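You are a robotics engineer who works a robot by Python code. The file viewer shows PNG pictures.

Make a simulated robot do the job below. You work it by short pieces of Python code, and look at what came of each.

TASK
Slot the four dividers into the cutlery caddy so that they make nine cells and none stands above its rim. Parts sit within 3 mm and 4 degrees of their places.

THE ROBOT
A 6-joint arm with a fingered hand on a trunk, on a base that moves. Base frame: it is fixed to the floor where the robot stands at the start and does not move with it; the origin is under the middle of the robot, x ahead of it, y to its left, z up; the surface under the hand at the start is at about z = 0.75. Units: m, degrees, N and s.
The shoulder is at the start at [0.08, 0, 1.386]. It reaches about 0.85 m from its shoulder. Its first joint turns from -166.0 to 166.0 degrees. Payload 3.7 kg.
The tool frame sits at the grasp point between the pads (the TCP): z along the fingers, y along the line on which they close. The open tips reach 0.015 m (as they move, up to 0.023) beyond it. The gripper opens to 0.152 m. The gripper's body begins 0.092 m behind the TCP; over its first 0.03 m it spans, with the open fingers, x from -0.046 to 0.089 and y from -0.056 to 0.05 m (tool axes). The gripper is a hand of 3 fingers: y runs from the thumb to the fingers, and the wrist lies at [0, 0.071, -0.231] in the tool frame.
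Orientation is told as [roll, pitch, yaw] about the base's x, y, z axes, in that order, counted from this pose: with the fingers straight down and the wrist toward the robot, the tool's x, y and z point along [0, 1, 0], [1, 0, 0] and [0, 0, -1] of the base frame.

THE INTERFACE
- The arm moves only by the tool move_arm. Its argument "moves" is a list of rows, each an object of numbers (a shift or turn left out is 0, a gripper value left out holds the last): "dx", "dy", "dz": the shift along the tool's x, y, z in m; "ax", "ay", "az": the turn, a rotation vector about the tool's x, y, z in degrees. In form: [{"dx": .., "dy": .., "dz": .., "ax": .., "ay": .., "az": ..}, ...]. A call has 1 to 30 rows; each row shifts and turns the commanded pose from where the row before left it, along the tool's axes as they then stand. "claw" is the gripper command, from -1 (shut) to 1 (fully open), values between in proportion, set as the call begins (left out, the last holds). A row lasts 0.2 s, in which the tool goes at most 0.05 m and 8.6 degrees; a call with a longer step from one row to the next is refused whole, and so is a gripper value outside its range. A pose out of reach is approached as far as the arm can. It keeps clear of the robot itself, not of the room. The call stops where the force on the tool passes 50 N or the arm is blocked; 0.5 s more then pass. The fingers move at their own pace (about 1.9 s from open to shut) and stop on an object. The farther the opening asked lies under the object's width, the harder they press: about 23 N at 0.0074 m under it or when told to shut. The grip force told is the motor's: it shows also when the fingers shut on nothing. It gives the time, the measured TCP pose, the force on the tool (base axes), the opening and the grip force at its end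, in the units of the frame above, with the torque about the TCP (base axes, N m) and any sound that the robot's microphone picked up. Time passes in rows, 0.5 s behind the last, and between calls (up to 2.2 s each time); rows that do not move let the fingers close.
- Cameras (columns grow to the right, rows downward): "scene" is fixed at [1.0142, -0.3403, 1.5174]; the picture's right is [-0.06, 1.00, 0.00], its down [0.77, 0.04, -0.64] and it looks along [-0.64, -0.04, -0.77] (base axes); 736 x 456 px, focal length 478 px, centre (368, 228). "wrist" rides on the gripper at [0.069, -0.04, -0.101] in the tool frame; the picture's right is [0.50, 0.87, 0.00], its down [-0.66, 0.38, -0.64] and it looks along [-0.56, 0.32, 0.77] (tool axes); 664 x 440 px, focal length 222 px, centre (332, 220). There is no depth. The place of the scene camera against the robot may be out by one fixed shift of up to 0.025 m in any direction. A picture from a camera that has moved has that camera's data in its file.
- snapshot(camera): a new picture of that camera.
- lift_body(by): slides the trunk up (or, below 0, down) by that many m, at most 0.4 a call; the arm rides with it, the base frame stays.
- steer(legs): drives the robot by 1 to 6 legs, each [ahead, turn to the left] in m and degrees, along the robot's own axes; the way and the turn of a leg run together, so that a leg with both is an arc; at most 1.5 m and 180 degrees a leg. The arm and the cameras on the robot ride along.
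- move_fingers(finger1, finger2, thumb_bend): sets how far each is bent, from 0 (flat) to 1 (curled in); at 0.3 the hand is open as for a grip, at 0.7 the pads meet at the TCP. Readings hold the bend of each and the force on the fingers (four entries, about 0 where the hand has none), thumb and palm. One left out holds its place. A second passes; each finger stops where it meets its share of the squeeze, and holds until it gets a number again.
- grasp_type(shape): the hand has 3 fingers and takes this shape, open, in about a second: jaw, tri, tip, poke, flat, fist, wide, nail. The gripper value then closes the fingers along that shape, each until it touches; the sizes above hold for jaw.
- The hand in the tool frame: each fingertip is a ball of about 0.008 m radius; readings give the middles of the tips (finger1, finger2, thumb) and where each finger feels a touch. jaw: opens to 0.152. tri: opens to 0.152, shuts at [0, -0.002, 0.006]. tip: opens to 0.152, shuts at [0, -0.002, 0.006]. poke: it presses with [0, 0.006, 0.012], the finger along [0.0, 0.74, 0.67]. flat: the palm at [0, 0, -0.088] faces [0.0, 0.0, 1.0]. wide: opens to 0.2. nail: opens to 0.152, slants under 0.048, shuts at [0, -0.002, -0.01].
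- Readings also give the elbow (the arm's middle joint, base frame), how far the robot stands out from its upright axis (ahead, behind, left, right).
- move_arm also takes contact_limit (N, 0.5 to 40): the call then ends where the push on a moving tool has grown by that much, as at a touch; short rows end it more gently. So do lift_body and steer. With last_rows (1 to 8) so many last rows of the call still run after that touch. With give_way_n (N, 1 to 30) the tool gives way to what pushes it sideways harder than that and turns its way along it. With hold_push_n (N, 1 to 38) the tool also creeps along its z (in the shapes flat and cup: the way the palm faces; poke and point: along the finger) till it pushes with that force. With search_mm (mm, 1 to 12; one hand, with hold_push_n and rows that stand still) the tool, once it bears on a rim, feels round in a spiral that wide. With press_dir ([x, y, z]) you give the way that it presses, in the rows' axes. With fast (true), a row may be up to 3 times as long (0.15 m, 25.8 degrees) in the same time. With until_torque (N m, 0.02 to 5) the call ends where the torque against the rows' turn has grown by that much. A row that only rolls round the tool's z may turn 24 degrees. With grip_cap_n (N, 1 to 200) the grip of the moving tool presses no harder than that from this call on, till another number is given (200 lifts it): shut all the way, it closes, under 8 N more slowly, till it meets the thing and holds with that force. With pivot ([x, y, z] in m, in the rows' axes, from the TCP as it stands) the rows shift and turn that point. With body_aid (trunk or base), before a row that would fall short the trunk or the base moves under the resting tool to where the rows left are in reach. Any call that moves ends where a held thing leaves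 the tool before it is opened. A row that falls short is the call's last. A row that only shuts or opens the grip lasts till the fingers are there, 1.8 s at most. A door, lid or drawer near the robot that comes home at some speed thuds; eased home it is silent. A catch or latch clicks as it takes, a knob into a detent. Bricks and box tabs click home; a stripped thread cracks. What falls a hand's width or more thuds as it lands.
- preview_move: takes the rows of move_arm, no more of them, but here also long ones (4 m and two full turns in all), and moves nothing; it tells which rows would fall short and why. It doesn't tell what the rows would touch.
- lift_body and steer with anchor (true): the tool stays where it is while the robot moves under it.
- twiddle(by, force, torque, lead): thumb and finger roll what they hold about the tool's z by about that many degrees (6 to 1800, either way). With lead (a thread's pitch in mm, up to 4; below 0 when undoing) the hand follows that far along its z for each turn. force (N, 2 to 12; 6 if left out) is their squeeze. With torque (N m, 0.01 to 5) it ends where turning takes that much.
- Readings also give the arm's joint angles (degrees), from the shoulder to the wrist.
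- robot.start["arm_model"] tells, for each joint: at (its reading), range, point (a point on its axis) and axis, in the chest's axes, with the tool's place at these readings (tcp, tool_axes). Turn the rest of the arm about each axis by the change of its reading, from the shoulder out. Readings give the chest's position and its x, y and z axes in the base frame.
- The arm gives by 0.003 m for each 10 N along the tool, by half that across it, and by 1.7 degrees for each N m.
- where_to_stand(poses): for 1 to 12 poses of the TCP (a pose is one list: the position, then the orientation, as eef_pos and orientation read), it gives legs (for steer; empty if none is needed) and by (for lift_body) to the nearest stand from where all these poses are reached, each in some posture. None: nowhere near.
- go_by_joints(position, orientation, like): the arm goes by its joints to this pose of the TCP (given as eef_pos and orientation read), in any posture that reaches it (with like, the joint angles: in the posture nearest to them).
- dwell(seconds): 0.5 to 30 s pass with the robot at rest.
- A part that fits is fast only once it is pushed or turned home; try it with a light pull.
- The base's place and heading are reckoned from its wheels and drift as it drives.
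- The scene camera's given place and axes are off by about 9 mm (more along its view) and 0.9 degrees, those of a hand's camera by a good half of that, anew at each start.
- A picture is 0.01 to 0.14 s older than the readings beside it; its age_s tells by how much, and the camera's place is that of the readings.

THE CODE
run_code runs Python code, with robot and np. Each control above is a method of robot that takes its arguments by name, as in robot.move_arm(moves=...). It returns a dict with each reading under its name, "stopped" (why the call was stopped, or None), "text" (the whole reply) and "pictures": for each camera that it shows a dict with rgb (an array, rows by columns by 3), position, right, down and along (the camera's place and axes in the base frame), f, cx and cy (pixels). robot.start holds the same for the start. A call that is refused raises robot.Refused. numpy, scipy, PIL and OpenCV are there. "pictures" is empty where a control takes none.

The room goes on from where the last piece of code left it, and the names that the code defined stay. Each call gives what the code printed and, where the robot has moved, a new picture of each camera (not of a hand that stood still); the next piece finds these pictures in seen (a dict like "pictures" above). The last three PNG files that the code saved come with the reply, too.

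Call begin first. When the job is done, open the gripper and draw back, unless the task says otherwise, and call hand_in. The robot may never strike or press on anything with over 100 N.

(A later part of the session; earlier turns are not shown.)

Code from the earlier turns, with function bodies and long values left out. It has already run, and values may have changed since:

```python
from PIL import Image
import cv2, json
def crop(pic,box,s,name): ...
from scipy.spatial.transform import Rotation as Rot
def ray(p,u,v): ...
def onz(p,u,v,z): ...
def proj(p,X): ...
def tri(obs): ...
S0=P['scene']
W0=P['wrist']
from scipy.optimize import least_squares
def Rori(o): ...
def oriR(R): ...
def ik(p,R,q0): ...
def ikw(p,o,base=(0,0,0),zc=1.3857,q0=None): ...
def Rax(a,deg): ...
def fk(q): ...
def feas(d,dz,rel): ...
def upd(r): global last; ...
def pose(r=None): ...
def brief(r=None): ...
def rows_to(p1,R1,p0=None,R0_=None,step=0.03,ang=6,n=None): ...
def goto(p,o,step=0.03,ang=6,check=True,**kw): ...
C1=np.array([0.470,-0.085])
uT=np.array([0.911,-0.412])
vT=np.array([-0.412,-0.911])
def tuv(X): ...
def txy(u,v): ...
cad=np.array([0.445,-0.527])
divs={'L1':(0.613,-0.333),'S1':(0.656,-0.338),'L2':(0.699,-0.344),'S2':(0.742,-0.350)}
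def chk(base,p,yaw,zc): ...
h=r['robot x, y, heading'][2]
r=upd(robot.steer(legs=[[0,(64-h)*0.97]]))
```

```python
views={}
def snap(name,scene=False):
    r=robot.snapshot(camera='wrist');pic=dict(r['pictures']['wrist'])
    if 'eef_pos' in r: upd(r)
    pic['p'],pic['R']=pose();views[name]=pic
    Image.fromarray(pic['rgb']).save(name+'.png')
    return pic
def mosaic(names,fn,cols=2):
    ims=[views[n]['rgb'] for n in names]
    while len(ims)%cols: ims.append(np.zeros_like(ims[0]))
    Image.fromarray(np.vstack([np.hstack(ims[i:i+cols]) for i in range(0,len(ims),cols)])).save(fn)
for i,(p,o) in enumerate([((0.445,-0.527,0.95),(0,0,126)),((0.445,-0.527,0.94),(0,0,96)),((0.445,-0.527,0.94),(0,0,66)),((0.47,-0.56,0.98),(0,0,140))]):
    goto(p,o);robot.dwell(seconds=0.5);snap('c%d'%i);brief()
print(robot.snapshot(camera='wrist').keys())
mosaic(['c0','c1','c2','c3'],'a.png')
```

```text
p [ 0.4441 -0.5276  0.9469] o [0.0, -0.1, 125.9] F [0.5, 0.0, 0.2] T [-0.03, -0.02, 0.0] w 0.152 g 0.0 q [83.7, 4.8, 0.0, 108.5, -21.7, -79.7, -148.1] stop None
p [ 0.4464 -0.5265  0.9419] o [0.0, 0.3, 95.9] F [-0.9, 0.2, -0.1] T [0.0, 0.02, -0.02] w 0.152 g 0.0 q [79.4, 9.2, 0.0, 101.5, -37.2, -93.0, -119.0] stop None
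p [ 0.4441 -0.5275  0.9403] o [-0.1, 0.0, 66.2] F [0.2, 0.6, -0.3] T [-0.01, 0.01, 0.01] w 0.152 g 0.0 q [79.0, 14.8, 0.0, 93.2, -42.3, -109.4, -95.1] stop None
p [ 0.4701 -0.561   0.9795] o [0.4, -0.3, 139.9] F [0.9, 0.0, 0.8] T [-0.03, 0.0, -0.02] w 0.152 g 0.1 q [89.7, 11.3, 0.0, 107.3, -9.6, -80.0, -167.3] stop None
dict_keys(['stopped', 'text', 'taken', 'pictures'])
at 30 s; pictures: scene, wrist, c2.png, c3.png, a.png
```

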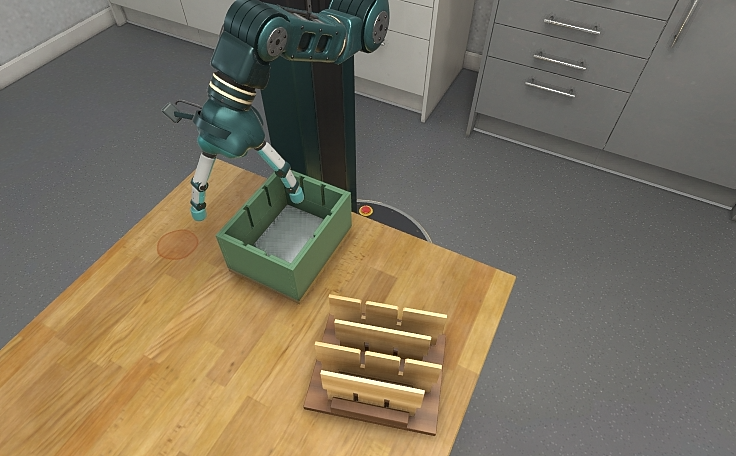

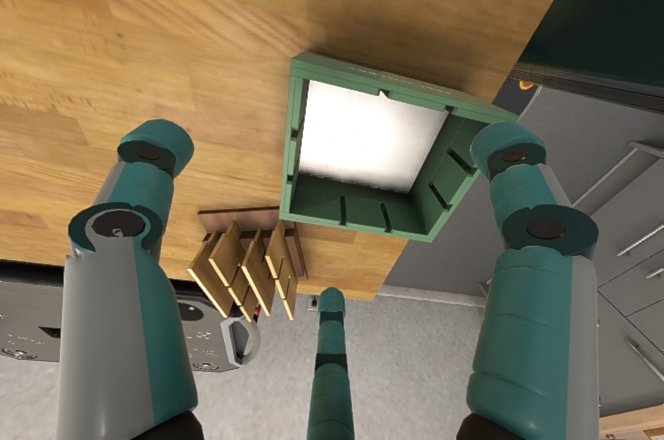

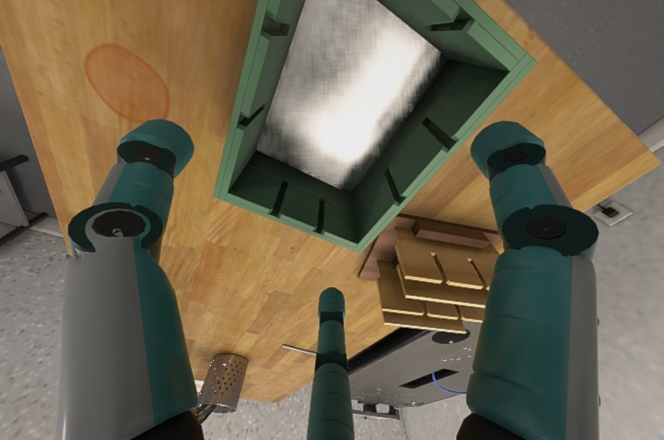

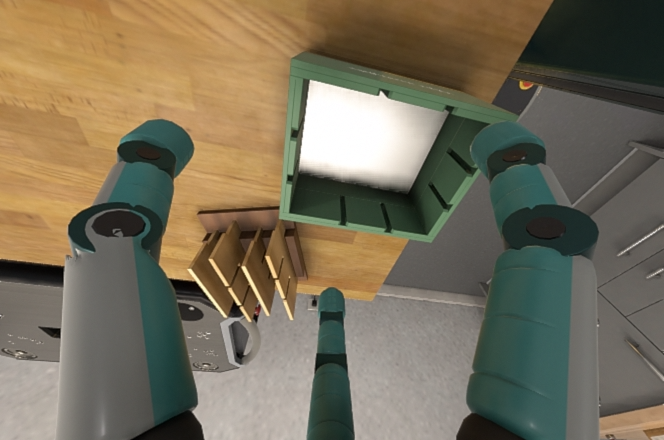

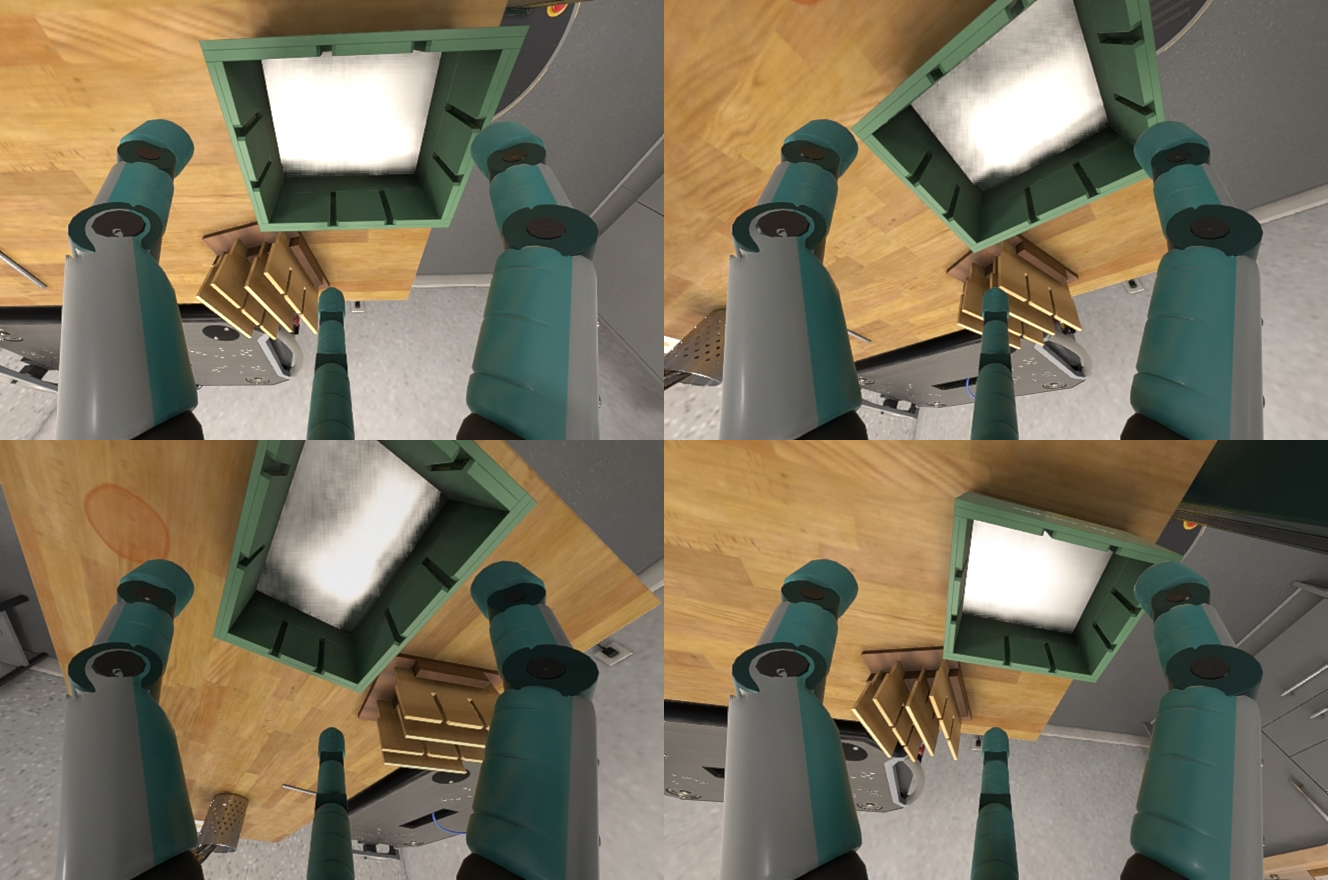

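```python
for i,(p,o) in enumerate([((0.56,-0.42,0.97),(0,0,150)),((0.63,-0.35,0.95),(0,0,165)),((0.63,-0.335,0.94),(0,0,130)),((0.60,-0.335,0.96),(0,0,95)),((0.57,-0.35,0.98),(0,0,80))]):
    goto(p,o);upd(robot.dwell(seconds=0.5));snap('r%d'%i);brief()
mosaic(['r0','r1','r2','r3','r4'],'a.png')
```

```text
p [ 0.5596 -0.4178  0.97  ] o [-0.2, 0.1, 150.1] F [0.1, 0.5, -0.1] T [0.0, 0.02, 0.01] w 0.152 g 0.0 q [66.9, 18.2, 0.0, 94.8, -17.5, -76.7, -154.3] stop None
p [ 0.6286 -0.3517  0.9512] o [0.1, 0.1, 165.1] F [-0.3, -0.7, -0.4] T [0.0, -0.02, -0.02] w 0.152 g 0.1 q [60.2, 28.8, 0.0, 73.3, -13.4, -64.4, -159.5] stop None
p [ 0.6304 -0.334   0.9397] o [-0.3, -0.2, 129.7] F [0.3, 0.7, 0.5] T [0.0, -0.02, -0.02] w 0.152 g 0.0 q [54.4, 35.2, 0.0, 59.4, -34.9, -74.9, -116.5] stop None
p [ 0.6017 -0.335   0.9594] o [0.2, 0.0, 95.3] F [-0.3, -0.1, -0.6] T [-0.03, 0.01, -0.01] w 0.152 g 0.1 q [52.8, 37.9, 0.0, 58.7, -40.3, -99.2, -89.6] stop None
p [ 0.5687 -0.3503  0.9805] o [-0.2, 0.0, 80.2] F [-0.1, 0.2, 0.5] T [0.03, -0.04, -0.01] w 0.152 g 0.0 q [54.2, 34.4, 0.0, 69.4, -41.1, -113.2, -83.7] stop None
at 40 s; pictures: scene, wrist, r3.png, r4.png, a.png
```

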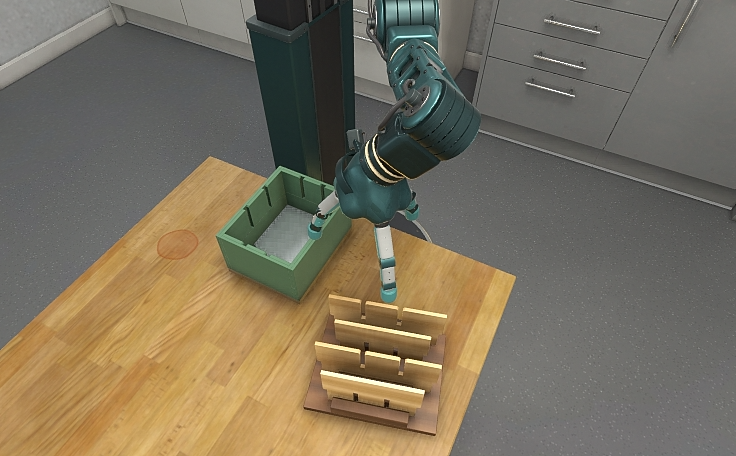

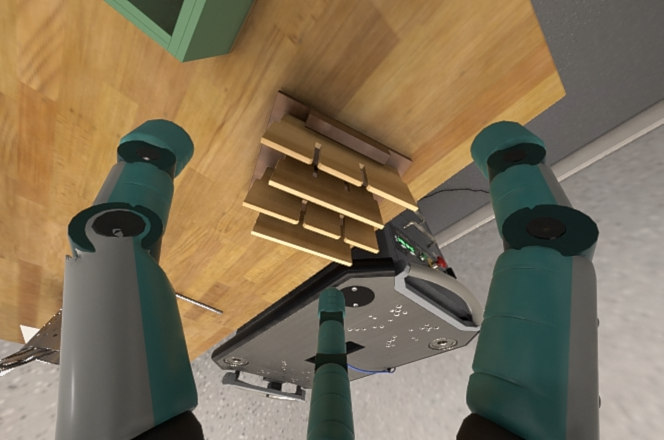

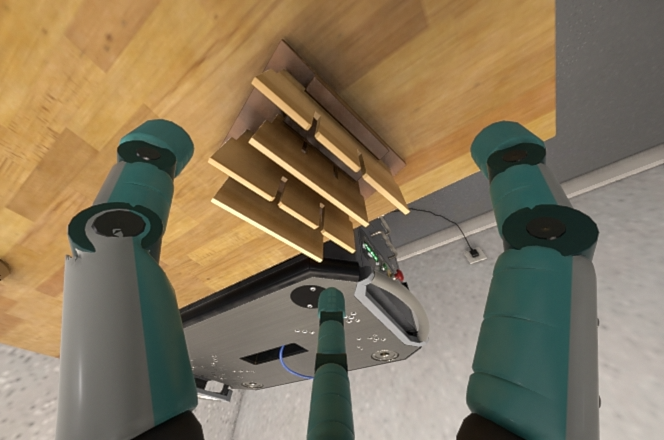

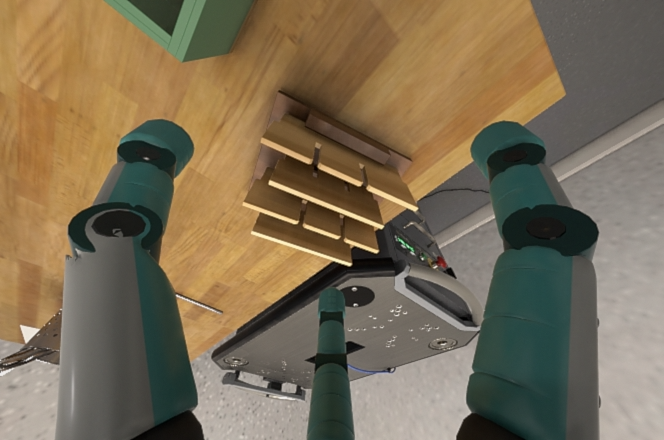

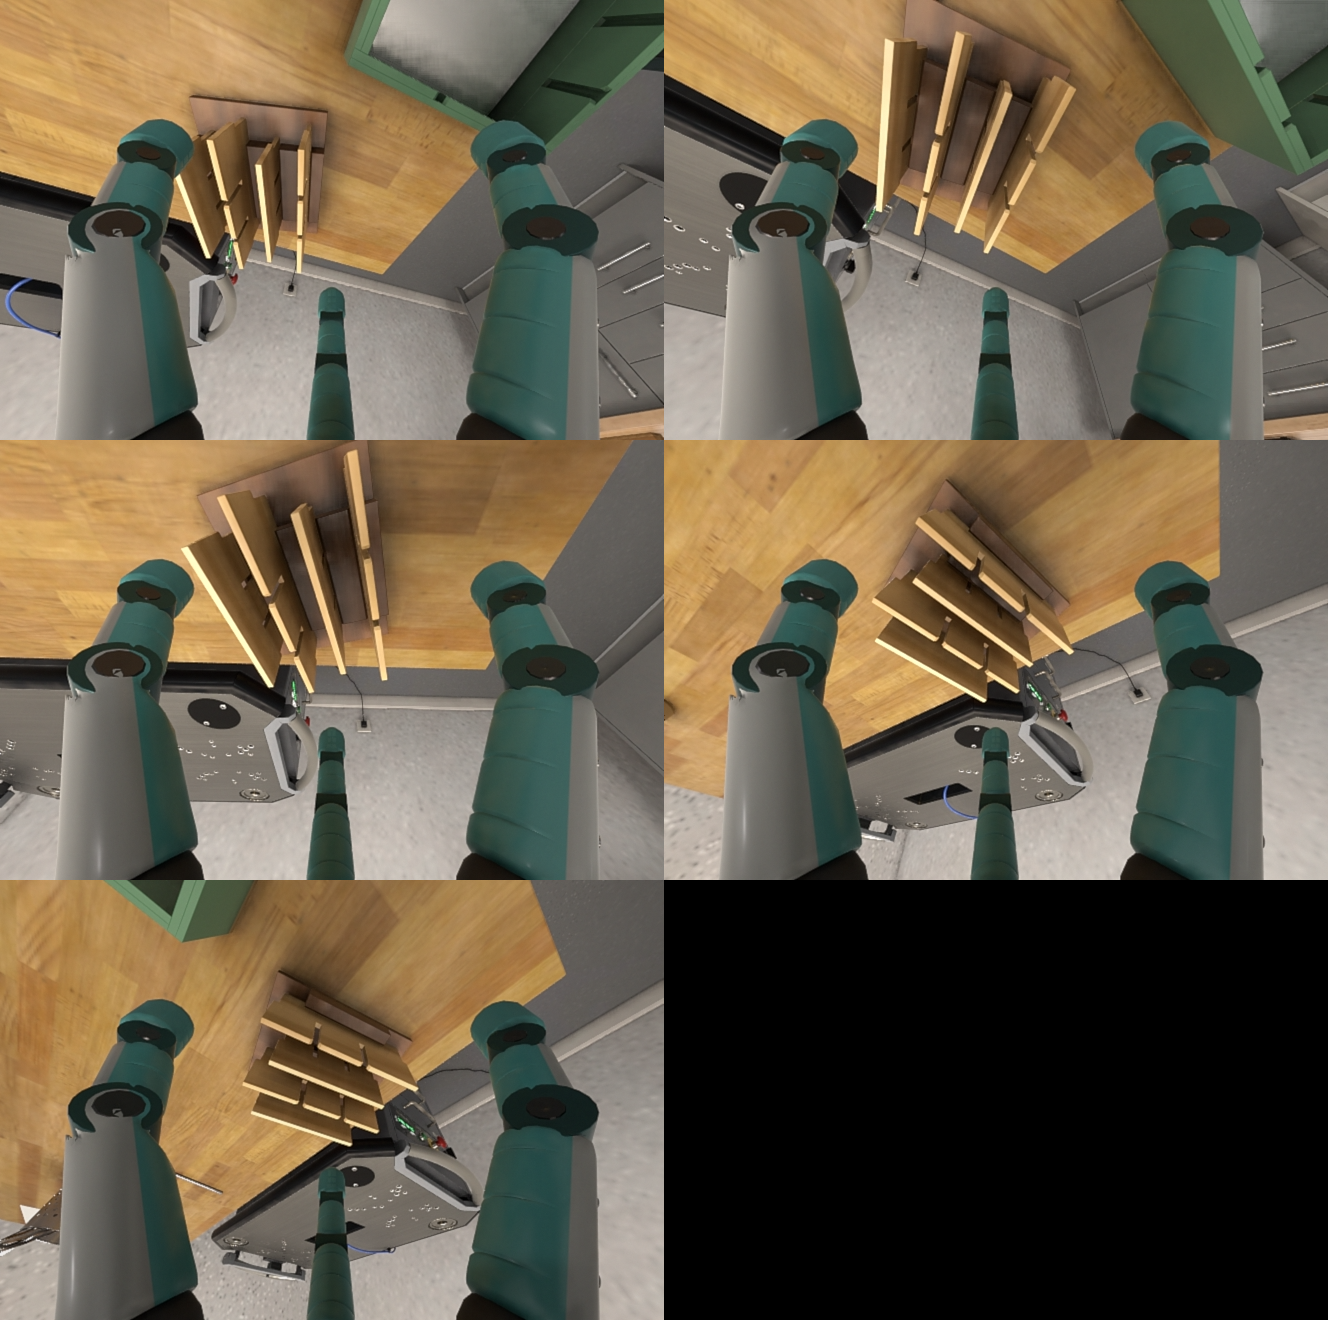

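```python
for i,(p,o) in enumerate([((0.53,-0.42,0.99),(0,-20,110)),((0.50,-0.47,0.98),(20,0,110)),((0.50,-0.47,0.97),(-18,0,110)),((0.50,-0.47,0.97),(0,15,110))]):
    try:
        goto(p,o);upd(robot.dwell(seconds=0.5));snap('t%d'%i);brief()
    except RuntimeError as e: print(i,e)
goto((0.50,-0.45,0.99),(0,0,130))
mosaic([n for n in views if n[0]=='t'],'a.png')
for n,v in views.items():
    print(n,v['R'].T@(v['position']-v['p']),v['R'].T@v['along'],v['R'].T@v['right'])
```

```text
p [ 0.5303 -0.4197  0.991 ] o [0.0, -20.1, 109.7] F [-0.4, 0.7, 0.4] T [-0.01, 0.02, -0.02] w 0.152 g 0.0 q [73.0, 26.4, 0.0, 88.7, -18.1, -104.5, -124.7] stop None
p [ 0.4996 -0.4705  0.9806] o [20.2, 0.0, 110.0] F [-0.4, -0.1, 0.1] T [0.01, 0.02, 0.01] w 0.152 g 0.1 q [65.7, 26.9, 0.0, 80.0, -45.4, -102.6, -131.1] stop None
p [ 0.5013 -0.4691  0.9703] o [-18.2, 0.2, 110.1] F [0.2, 1.0, 0.3] T [-0.01, -0.02, -0.01] w 0.152 g 0.0 q [75.7, 4.2, 0.0, 111.8, -25.5, -80.3, -118.8] stop None
p [ 0.4993 -0.4692  0.9681] o [0.1, 15.1, 109.8] F [0.2, 0.5, -0.3] T [0.03, 0.02, -0.02] w 0.152 g 0.0 q [61.6, 10.2, 0.0, 100.5, -51.6, -88.5, -116.8] stop None
c0 [ 0.0675 -0.0405 -0.1007] [-0.5556  0.3236  0.766 ] [ 0.5029  0.8644 -0.0005]
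c1 [ 0.0695 -0.0412 -0.0995] [-0.5554  0.3222  0.7666] [ 0.5013  0.8652 -0.0005]
c2 [ 0.0684 -0.0389 -0.0995] [-0.5559  0.3226  0.766 ] [ 0.5011  0.8655 -0.001 ]
c3 [ 0.0689 -0.0395 -0.1003] [-0.5591  0.3212  0.7643] [0.5004 0.8658 0.0021]
r0 [ 0.0682 -0.0401 -0.1003] [-0.5571  0.323   0.7651] [ 0.5     0.866  -0.0014]
r1 [ 0.0685 -0.0414 -0.1002] [-0.557   0.3243  0.7646] [ 0.5002  0.8659 -0.0029]
r2 [ 0.0681 -0.0405 -0.1   ] [-0.5576  0.3221  0.7651] [ 0.5     0.866  -0.0002]
r3 [ 0.0688 -0.0409 -0.1019] [-0.5578  0.3214  0.7652] [0.4994 0.8664 0.0001]
r4 [ 0.0679 -0.0406 -0.0993] [-0.5563  0.3218  0.7661] [ 0.4995  0.8663 -0.0011]
t0 [ 0.0702 -0.0408 -0.0997] [-0.5585  0.3197  0.7655] [0.4993 0.8664 0.0024]
t1 [ 0.0691 -0.0403 -0.101 ] [-0.5581  0.3211  0.7651] [0.4997 0.8662 0.001 ]
t2 [ 0.0705 -0.0396 -0.1006] [-0.5581  0.3212  0.7651] [ 0.4988  0.8668 -0.    ]
t3 [ 0.0681 -0.0415 -0.1011] [-0.5579  0.3235  0.7643] [0.5027 0.8644 0.0011]
at 50 s; pictures: scene, wrist, t2.png, t3.png, a.png
```

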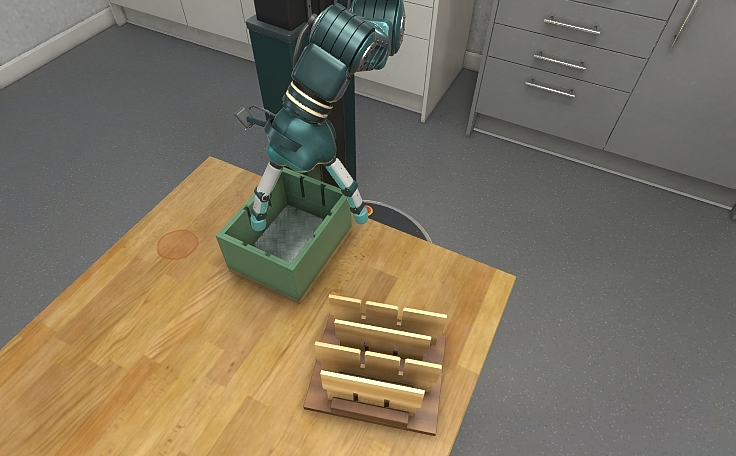

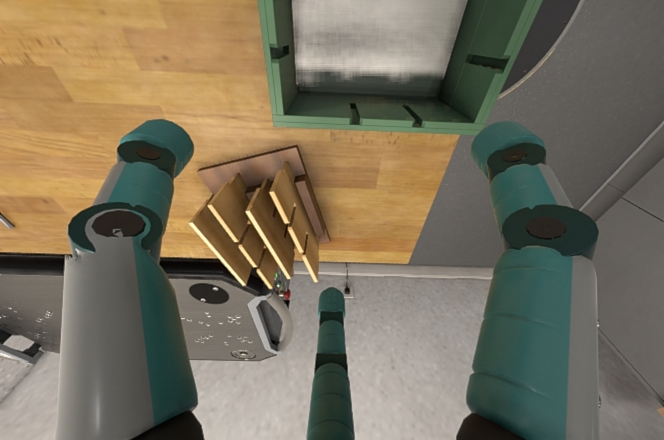

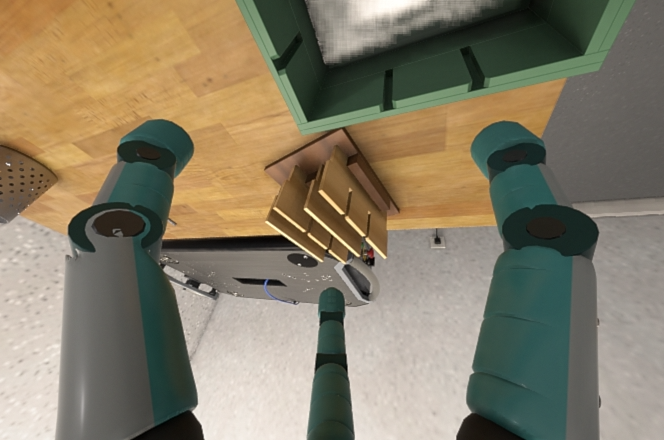

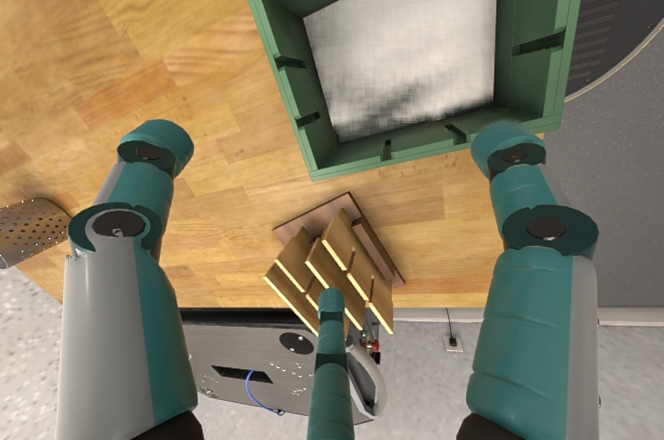

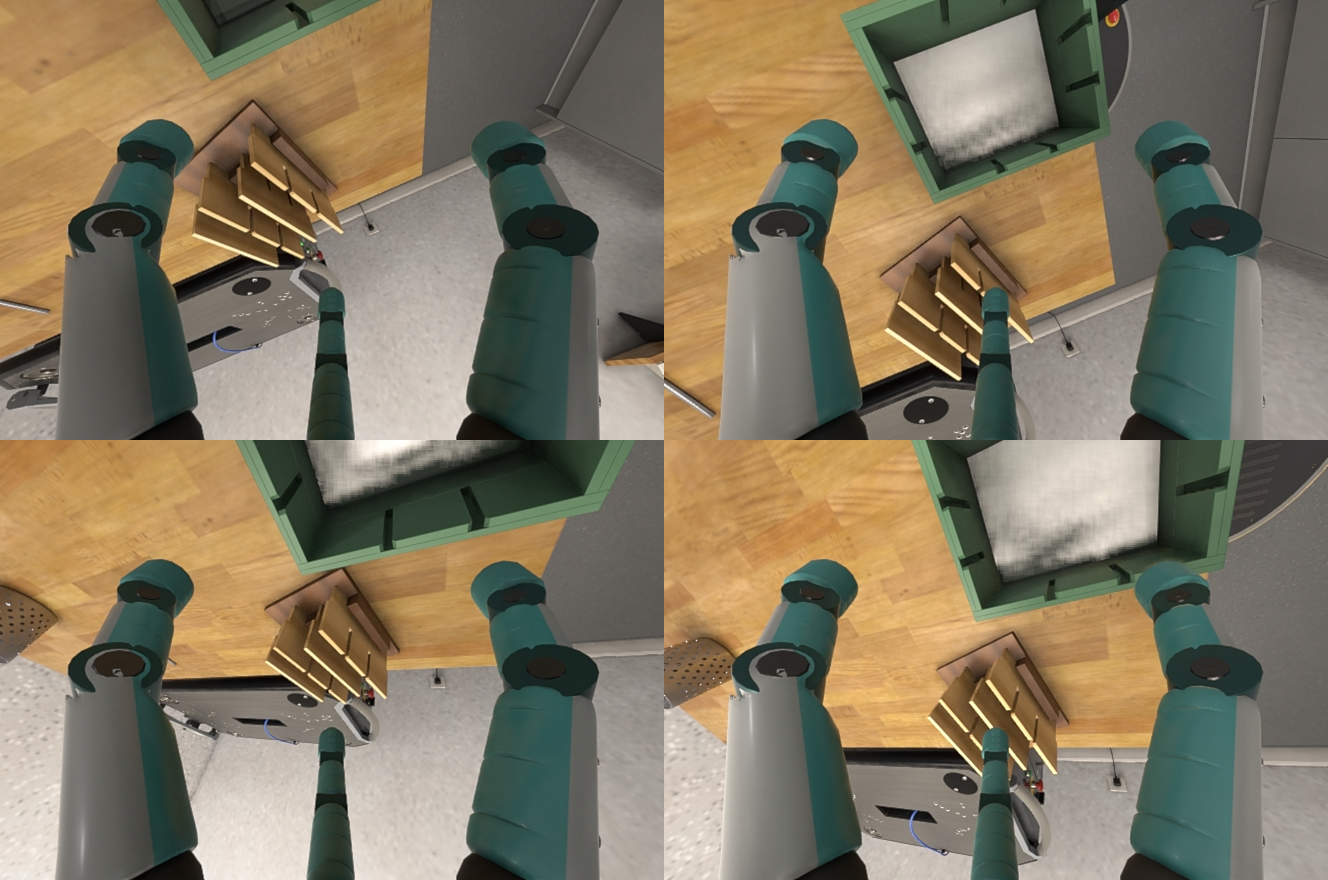

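```python
# nominal camera-in-tool
tc0=np.mean([v['R'].T@(v['position']-v['p']) for v in views.values()],0)
def camR(v):
    M=np.stack([v['right'],v['down'],v['along']],1);U,s,Vt=np.linalg.svd(M);return U@Vt
Rc0=Rot.from_matrix([v['R'].T@camR(v) for v in views.values()]).mean().as_matrix()
print(tc0,Rc0)
fm=np.zeros((440,664),np.uint8)
for poly in [[(50,440),(58,250),(66,210),(95,190),(112,135),(150,112),(185,122),(198,155),(178,190),(170,260),(195,310),(208,440)],[(452,440),(465,330),(498,245),(486,185),(466,150),(480,118),(515,113),(552,140),(572,200),(604,225),(604,440)],[(303,440),(312,290),(332,282),(350,290),(358,440)]]:
    cv2.fillPoly(fm,[np.array(poly)],1)
def rect(v,z,x0,y0,nx,ny,res,mask=None):
    xs=x0+np.arange(nx)*res;ys=y0+np.arange(ny)*res
    X=np.stack([*np.meshgrid(xs,ys),np.full((ny,nx),z)],-1)
    uv=(proj(v,X)-0.5).astype(np.float32);dep=(X-v['position'])@v['along']
    uv[dep<0.02]=-100
    im=cv2.remap(v['rgb'],uv[...,0],uv[...,1],cv2.INTER_CUBIC)
    m=None if mask is None else cv2.remap(mask,uv[...,0],uv[...,1],cv2.INTER_NEAREST)
    return im,m
def tmask(v):
    hsv=cv2.cvtColor(v['rgb'],cv2.COLOR_RGB2HSV)
    m=((hsv[...,0]>8)&(hsv[...,0]<28)&(hsv[...,1]>70)&(fm==0)).astype(np.uint8)
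    c=np.array([0.675,-0.341]);e1=np.array([0.99,-0.139]);e2=np.array([0.139,0.99])
    B=np.array([[*(c+a*e1+b*e2),z] for a in(-.115,.115) for b in(-.125,.125) for z in(0.75,0.88)])
    if np.all((B-v['position'])@v['along']>0.02): cv2.fillConvexPoly(m,cv2.convexHull(proj(v,B).astype(np.int32)),0)
    return cv2.erode(m,np.ones((5,5),np.uint8))
x0,y0,res=0.25,-0.85,0.001;nx,ny=700,800
RI={}
for n,v in views.items():
    im,m=rect(v,0.755,x0,y0,nx,ny,res,tmask(v));RI[n]=(im,m)
Image.fromarray(np.vstack([np.hstack([RI[n][0]*RI[n][1][...,None] for n in row]) for row in (['c0','c1','c2'],['r0','r3','t1'])])).resize((1400,1066)).save('a.png')
```

```text
[ 0.0688 -0.0404 -0.1003] [[ 0.5004 -0.6626 -0.5573]
 [ 0.8658  0.3829  0.3221]
 [-0.0001 -0.6437  0.7653]]
at 50 s; pictures: a.png
```

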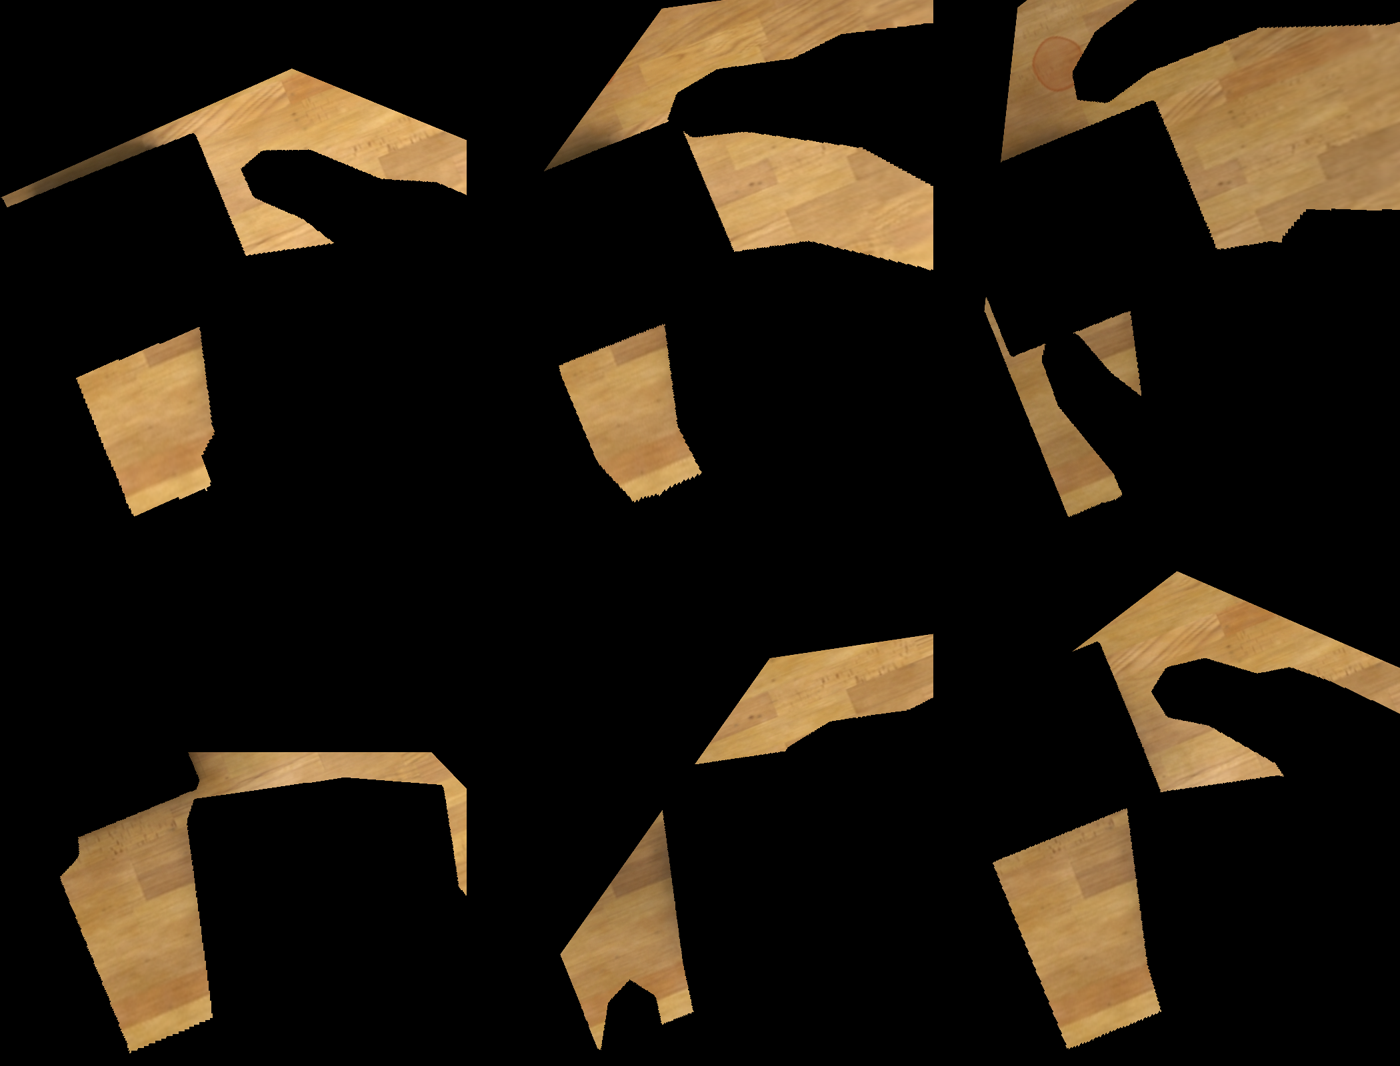

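```python
def hp(im,m):
    g=cv2.cvtColor(im,cv2.COLOR_RGB2GRAY).astype(np.float32);g=np.log(g+10);mm=m.astype(np.float32)
    return (cv2.GaussianBlur(g*mm,(0,0),1.0)/(cv2.GaussianBlur(mm,(0,0),1.0)+1e-6)-cv2.GaussianBlur(g*mm,(0,0),6)/(cv2.GaussianBlur(mm,(0,0),6)+1e-6))*mm
HP={n:hp(*RI[n]) for n in RI}
names=list(views);M=[];h=18;s=9
for i,a in enumerate(names):
    ma=cv2.erode(RI[a][1],np.ones((2*h+1,2*h+1),np.uint8))
    for b in names[i+1:]:
        mb=cv2.erode(RI[b][1],np.ones((2*h+7,2*h+7),np.uint8))
        for y in range(h+s,ny-h-s,20):
            for x in range(h+s,nx-h-s,20):
                if not(ma[y,x] and mb[y,x]): continue
                c=cv2.matchTemplate(HP[b][y-h-s:y+h+s+1,x-h-s:x+h+s+1],HP[a][y-h:y+h+1,x-h:x+h+1],cv2.TM_CCOEFF_NORMED)
                j,k=np.unravel_index(c.argmax(),c.shape)
                if c[j,k]<0.75 or j in(0,2*s) or k in(0,2*s): continue
                g=np.array([c[j,k+1]-c[j,k-1],c[j+1,k]-c[j-1,k]])/2
                xy=(c[j+1,k+1]+c[j-1,k-1]-c[j+1,k-1]-c[j-1,k+1])/4
                H=-np.array([[c[j,k+1]+c[j,k-1]-2*c[j,k],xy],[xy,c[j+1,k]+c[j-1,k]-2*c[j,k]]])
                ev,evec=np.linalg.eigh(H)
                if ev[0]<0.015: continue
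                d=np.linalg.solve(H,g)
                if np.abs(d).max()>1: continue
                Xa=np.array([x0+x*res,y0+y*res,0.755]);Xb=Xa+np.r_[(np.array([k-s,j-s])+d)*res,0]
                M.append((i,names.index(b),*proj(views[a],Xa),*proj(views[b],Xb)))
M=np.array(M);print(len(M),np.bincount(M[:,:2].astype(int).ravel()))
def base_cam(v,src):
    if src=='pic': return np.array(v['position']),camR(v)
    return v['p']+v['R']@tc0,v['R']@Rc0
def ba(src,sp,sr,intr=True):
    B=[base_cam(views[n],src) for n in names];O=np.array([b[0] for b in B]);RR=np.array([b[1] for b in B]);N=len(names)
    ia,ib=M[:,0].astype(int),M[:,1].astype(int)
    def f(x):
        dv=x[11:].reshape(N,6)
        o=O+RR@(x[:3]*1e-3)+dv[:,:3]*1e-3;R=RR@Rot.from_rotvec(np.radians(x[3:6]+dv[:,3:])).as_matrix()
        def hit(i,uv):
            xy=(uv-[332+x[9],220+x[10]])/(222.2+x[7]);xy=xy*(1+x[8]*(xy**2).sum(1,keepdims=True))
            d=np.einsum('nij,nj->ni',R[i],np.c_[xy,np.ones(len(xy))]);return o[i]+d*((x[6]*1e-3+0.755-o[i,2])/d[:,2])[:,None]
        e=(hit(ia,M[:,2:4])-hit(ib,M[:,4:6]))[:,:2].ravel()*1000/0.5
        w=1 if intr else 1e3
        return np.r_[e,(dv[:,:3]/sp).ravel(),(dv[:,3:]/sr).ravel(),x[:3]/4,x[7]/3*w,x[8]/0.05*w,x[9:11]/2*w]
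    r=least_squares(f,np.zeros(11+6*N),loss='soft_l1',x_scale='jac');dv=r.x[11:].reshape(N,6)
    print(src,'cost',round(r.cost,1),'med',np.median(np.abs(r.fun[:2*len(M)]))*0.5,r.x[:11],'dv',dv.std(0))
    return r
for src in('pic','eef'):
    for intr in (True,False): r=ba(src,0.7,0.12,intr)
```

```text
2621 [474 448 317 481 402 123 112 361 462 527 513 444 578]
pic cost 175.4 med 0.0656032287213032 [ 0.3661 -5.7701  4.03    0.3144 -0.0896 -0.3094 -4.4924  0.109   0.      0.0305  0.1242] dv [0.4327 0.5316 0.5573 0.0392 0.0369 0.0382]
pic cost 175.5 med 0.0649546728370004 [ 0.3539 -5.9043  4.3475  0.3408 -0.0964 -0.3131 -4.6514  0.      0.      0.      0.    ] dv [0.4313 0.5258 0.5631 0.0401 0.0367 0.0377]
eef cost 178.9 med 0.06538710121475888 [ 0.3505 -5.5118  3.386   0.3057 -0.0836 -0.3725 -4.2504  0.2487  0.     -0.0261  0.1914] dv [0.5871 0.3923 0.5607 0.0482 0.0577 0.0655]
eef cost 179.4 med 0.0653541069425001 [ 0.358  -5.6486  3.9396  0.3515 -0.0764 -0.373  -4.4394  0.      0.     -0.      0.    ] dv [0.5949 0.3979 0.5593 0.0498 0.0611 0.0666]
at 50 s; pictures: none, as the robot has not moved
```

```python
r=ba('pic',0.7,0.08,False);XB=r.x
dT=XB[:3]*1e-3;dR=Rot.from_rotvec(np.radians(XB[3:6])).as_matrix()
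TC=tc0+Rc0@dT;RC=Rc0@dR;print(TC,RC)
def mk(rgb,o,R,f=222.2,cx=332.,cy=220.): return dict(rgb=rgb,position=np.array(o),right=R[:,0],down=R[:,1],along=R[:,2],f=f,cx=cx,cy=cy)
def cal(v):
    R=camR(v);return mk(v['rgb'],v['position']+R@dT,R@dR)
CV={}
for i,n in enumerate(names):
    v=views[n];R=camR(v);dv=XB[11:].reshape(-1,6)[i]
    CV[n]=mk(v['rgb'],v['position']+R@dT+dv[:3]*1e-3,R@Rot.from_rotvec(np.radians(XB[3:6]+dv[3:])).as_matrix())
print(tri([(CV['c0'],261,231),(CV['c1'],312,252),(CV['c2'],359,251),(CV['c3'],279,218),(CV['t2'],302,134),(CV['t3'],311,181)]))
print(tri([(CV['c0'],200,41),(CV['c1'],188,129),(CV['c2'],215,196),(CV['t1'],176,15)]))
print(tri([(CV['c0'],449,226),(CV['c2'],535,63),(CV['c3'],430,242),(CV['t2'],598,71)]))
print('L1',tri([(CV['r2'],351,11),(CV['r3'],253,80),(CV['r1'],408,88),(CV['r0'],307,143)]))
print('L1',tri([(CV['r2'],384,240),(CV['r3'],408,213),(CV['r1'],323,252),(CV['r0'],299,272)]))
```

```text
pic cost 177.5 med 0.06516974837975087 [ 0.3628 -5.896   4.3423  0.3407 -0.0916 -0.3104 -4.6375  0.      0.      0.      0.    ] dv [0.4302 0.5309 0.5644 0.037  0.0355 0.0373]
[ 0.0704 -0.041  -0.0932] [[ 0.5031 -0.6632 -0.5541]
 [ 0.8642  0.3895  0.3185]
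 [ 0.0046 -0.6391  0.7691]]
(array([ 0.5489, -0.4835,  0.8619]), [array([ 0.2, -0.7]), array([-1.6, -0.3]), array([1.2, 1.5]), array([ 0.3, -0.3]), array([0.2, 0.2]), array([ 1.1, -0.1])])
(array([ 0.4893, -0.6324,  0.8617]), [array([0.5, 0.5]), array([-0.4, -0.1]), array([-1.2, -0. ]), array([1.1, 1.5])])
(array([ 0.3621, -0.407 ,  0.8607]), [array([-0.9,  0.4]), array([ 1.8, -0.4]), array([ 0.6, -0.1]), array([-0.8, -1.1])])
L1 (array([ 0.5886, -0.4177,  0.8517]), [array([ 1.3, -1.9]), array([ 2.4, -3.7]), array([ 0.4, -3.2]), array([-3.5,  2.6])])
L1 (array([ 0.6089, -0.229 ,  0.8594]), [array([ 0.6, -0.5]), array([-0.6, -0.5]), array([-0.9,  0.2]), array([0.2, 0.5])])
at 50 s; pictures: none, as the robot has not moved
```

```python
def rectF(v,c,ang,z,a,b,res):
    e1=np.array([np.cos(np.radians(ang)),np.sin(np.radians(ang)),0]);e2=np.array([-e1[1],e1[0],0])
    A,B=np.meshgrid(np.arange(-a,a,res)+res/2,-(np.arange(-b,b,res)+res/2))
    X=np.array([c[0],c[1],z])+A[...,None]*e1+B[...,None]*e2
    uv=(proj(v,X)-0.5).astype(np.float32);uv[(X-v['position'])@v['along']<0.02]=-100
    return cv2.remap(v['rgb'],uv[...,0],uv[...,1],cv2.INTER_CUBIC)
ims=[rectF(CV[n],(0.4257,-0.5197),-22.1,0.8615,0.11,0.09,0.0003) for n in('c0','c1','c2','t1')]
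Image.fromarray(np.vstack([np.hstack(ims[:2]),np.hstack(ims[2:])])).save('a.png')
ims=[rectF(CV[n],(0.662,-0.33),84,0.857,0.11,0.09,0.0003) for n in('r0','r1','r2','r3')]
Image.fromarray(np.vstack([np.hstack(ims[:2]),np.hstack(ims[2:])])).save('b.png')
crop(CV['c0'],(190,15,540,245),4,'c.png')
```

```text
at 50 s; pictures: a.png, b.png, c.png
```

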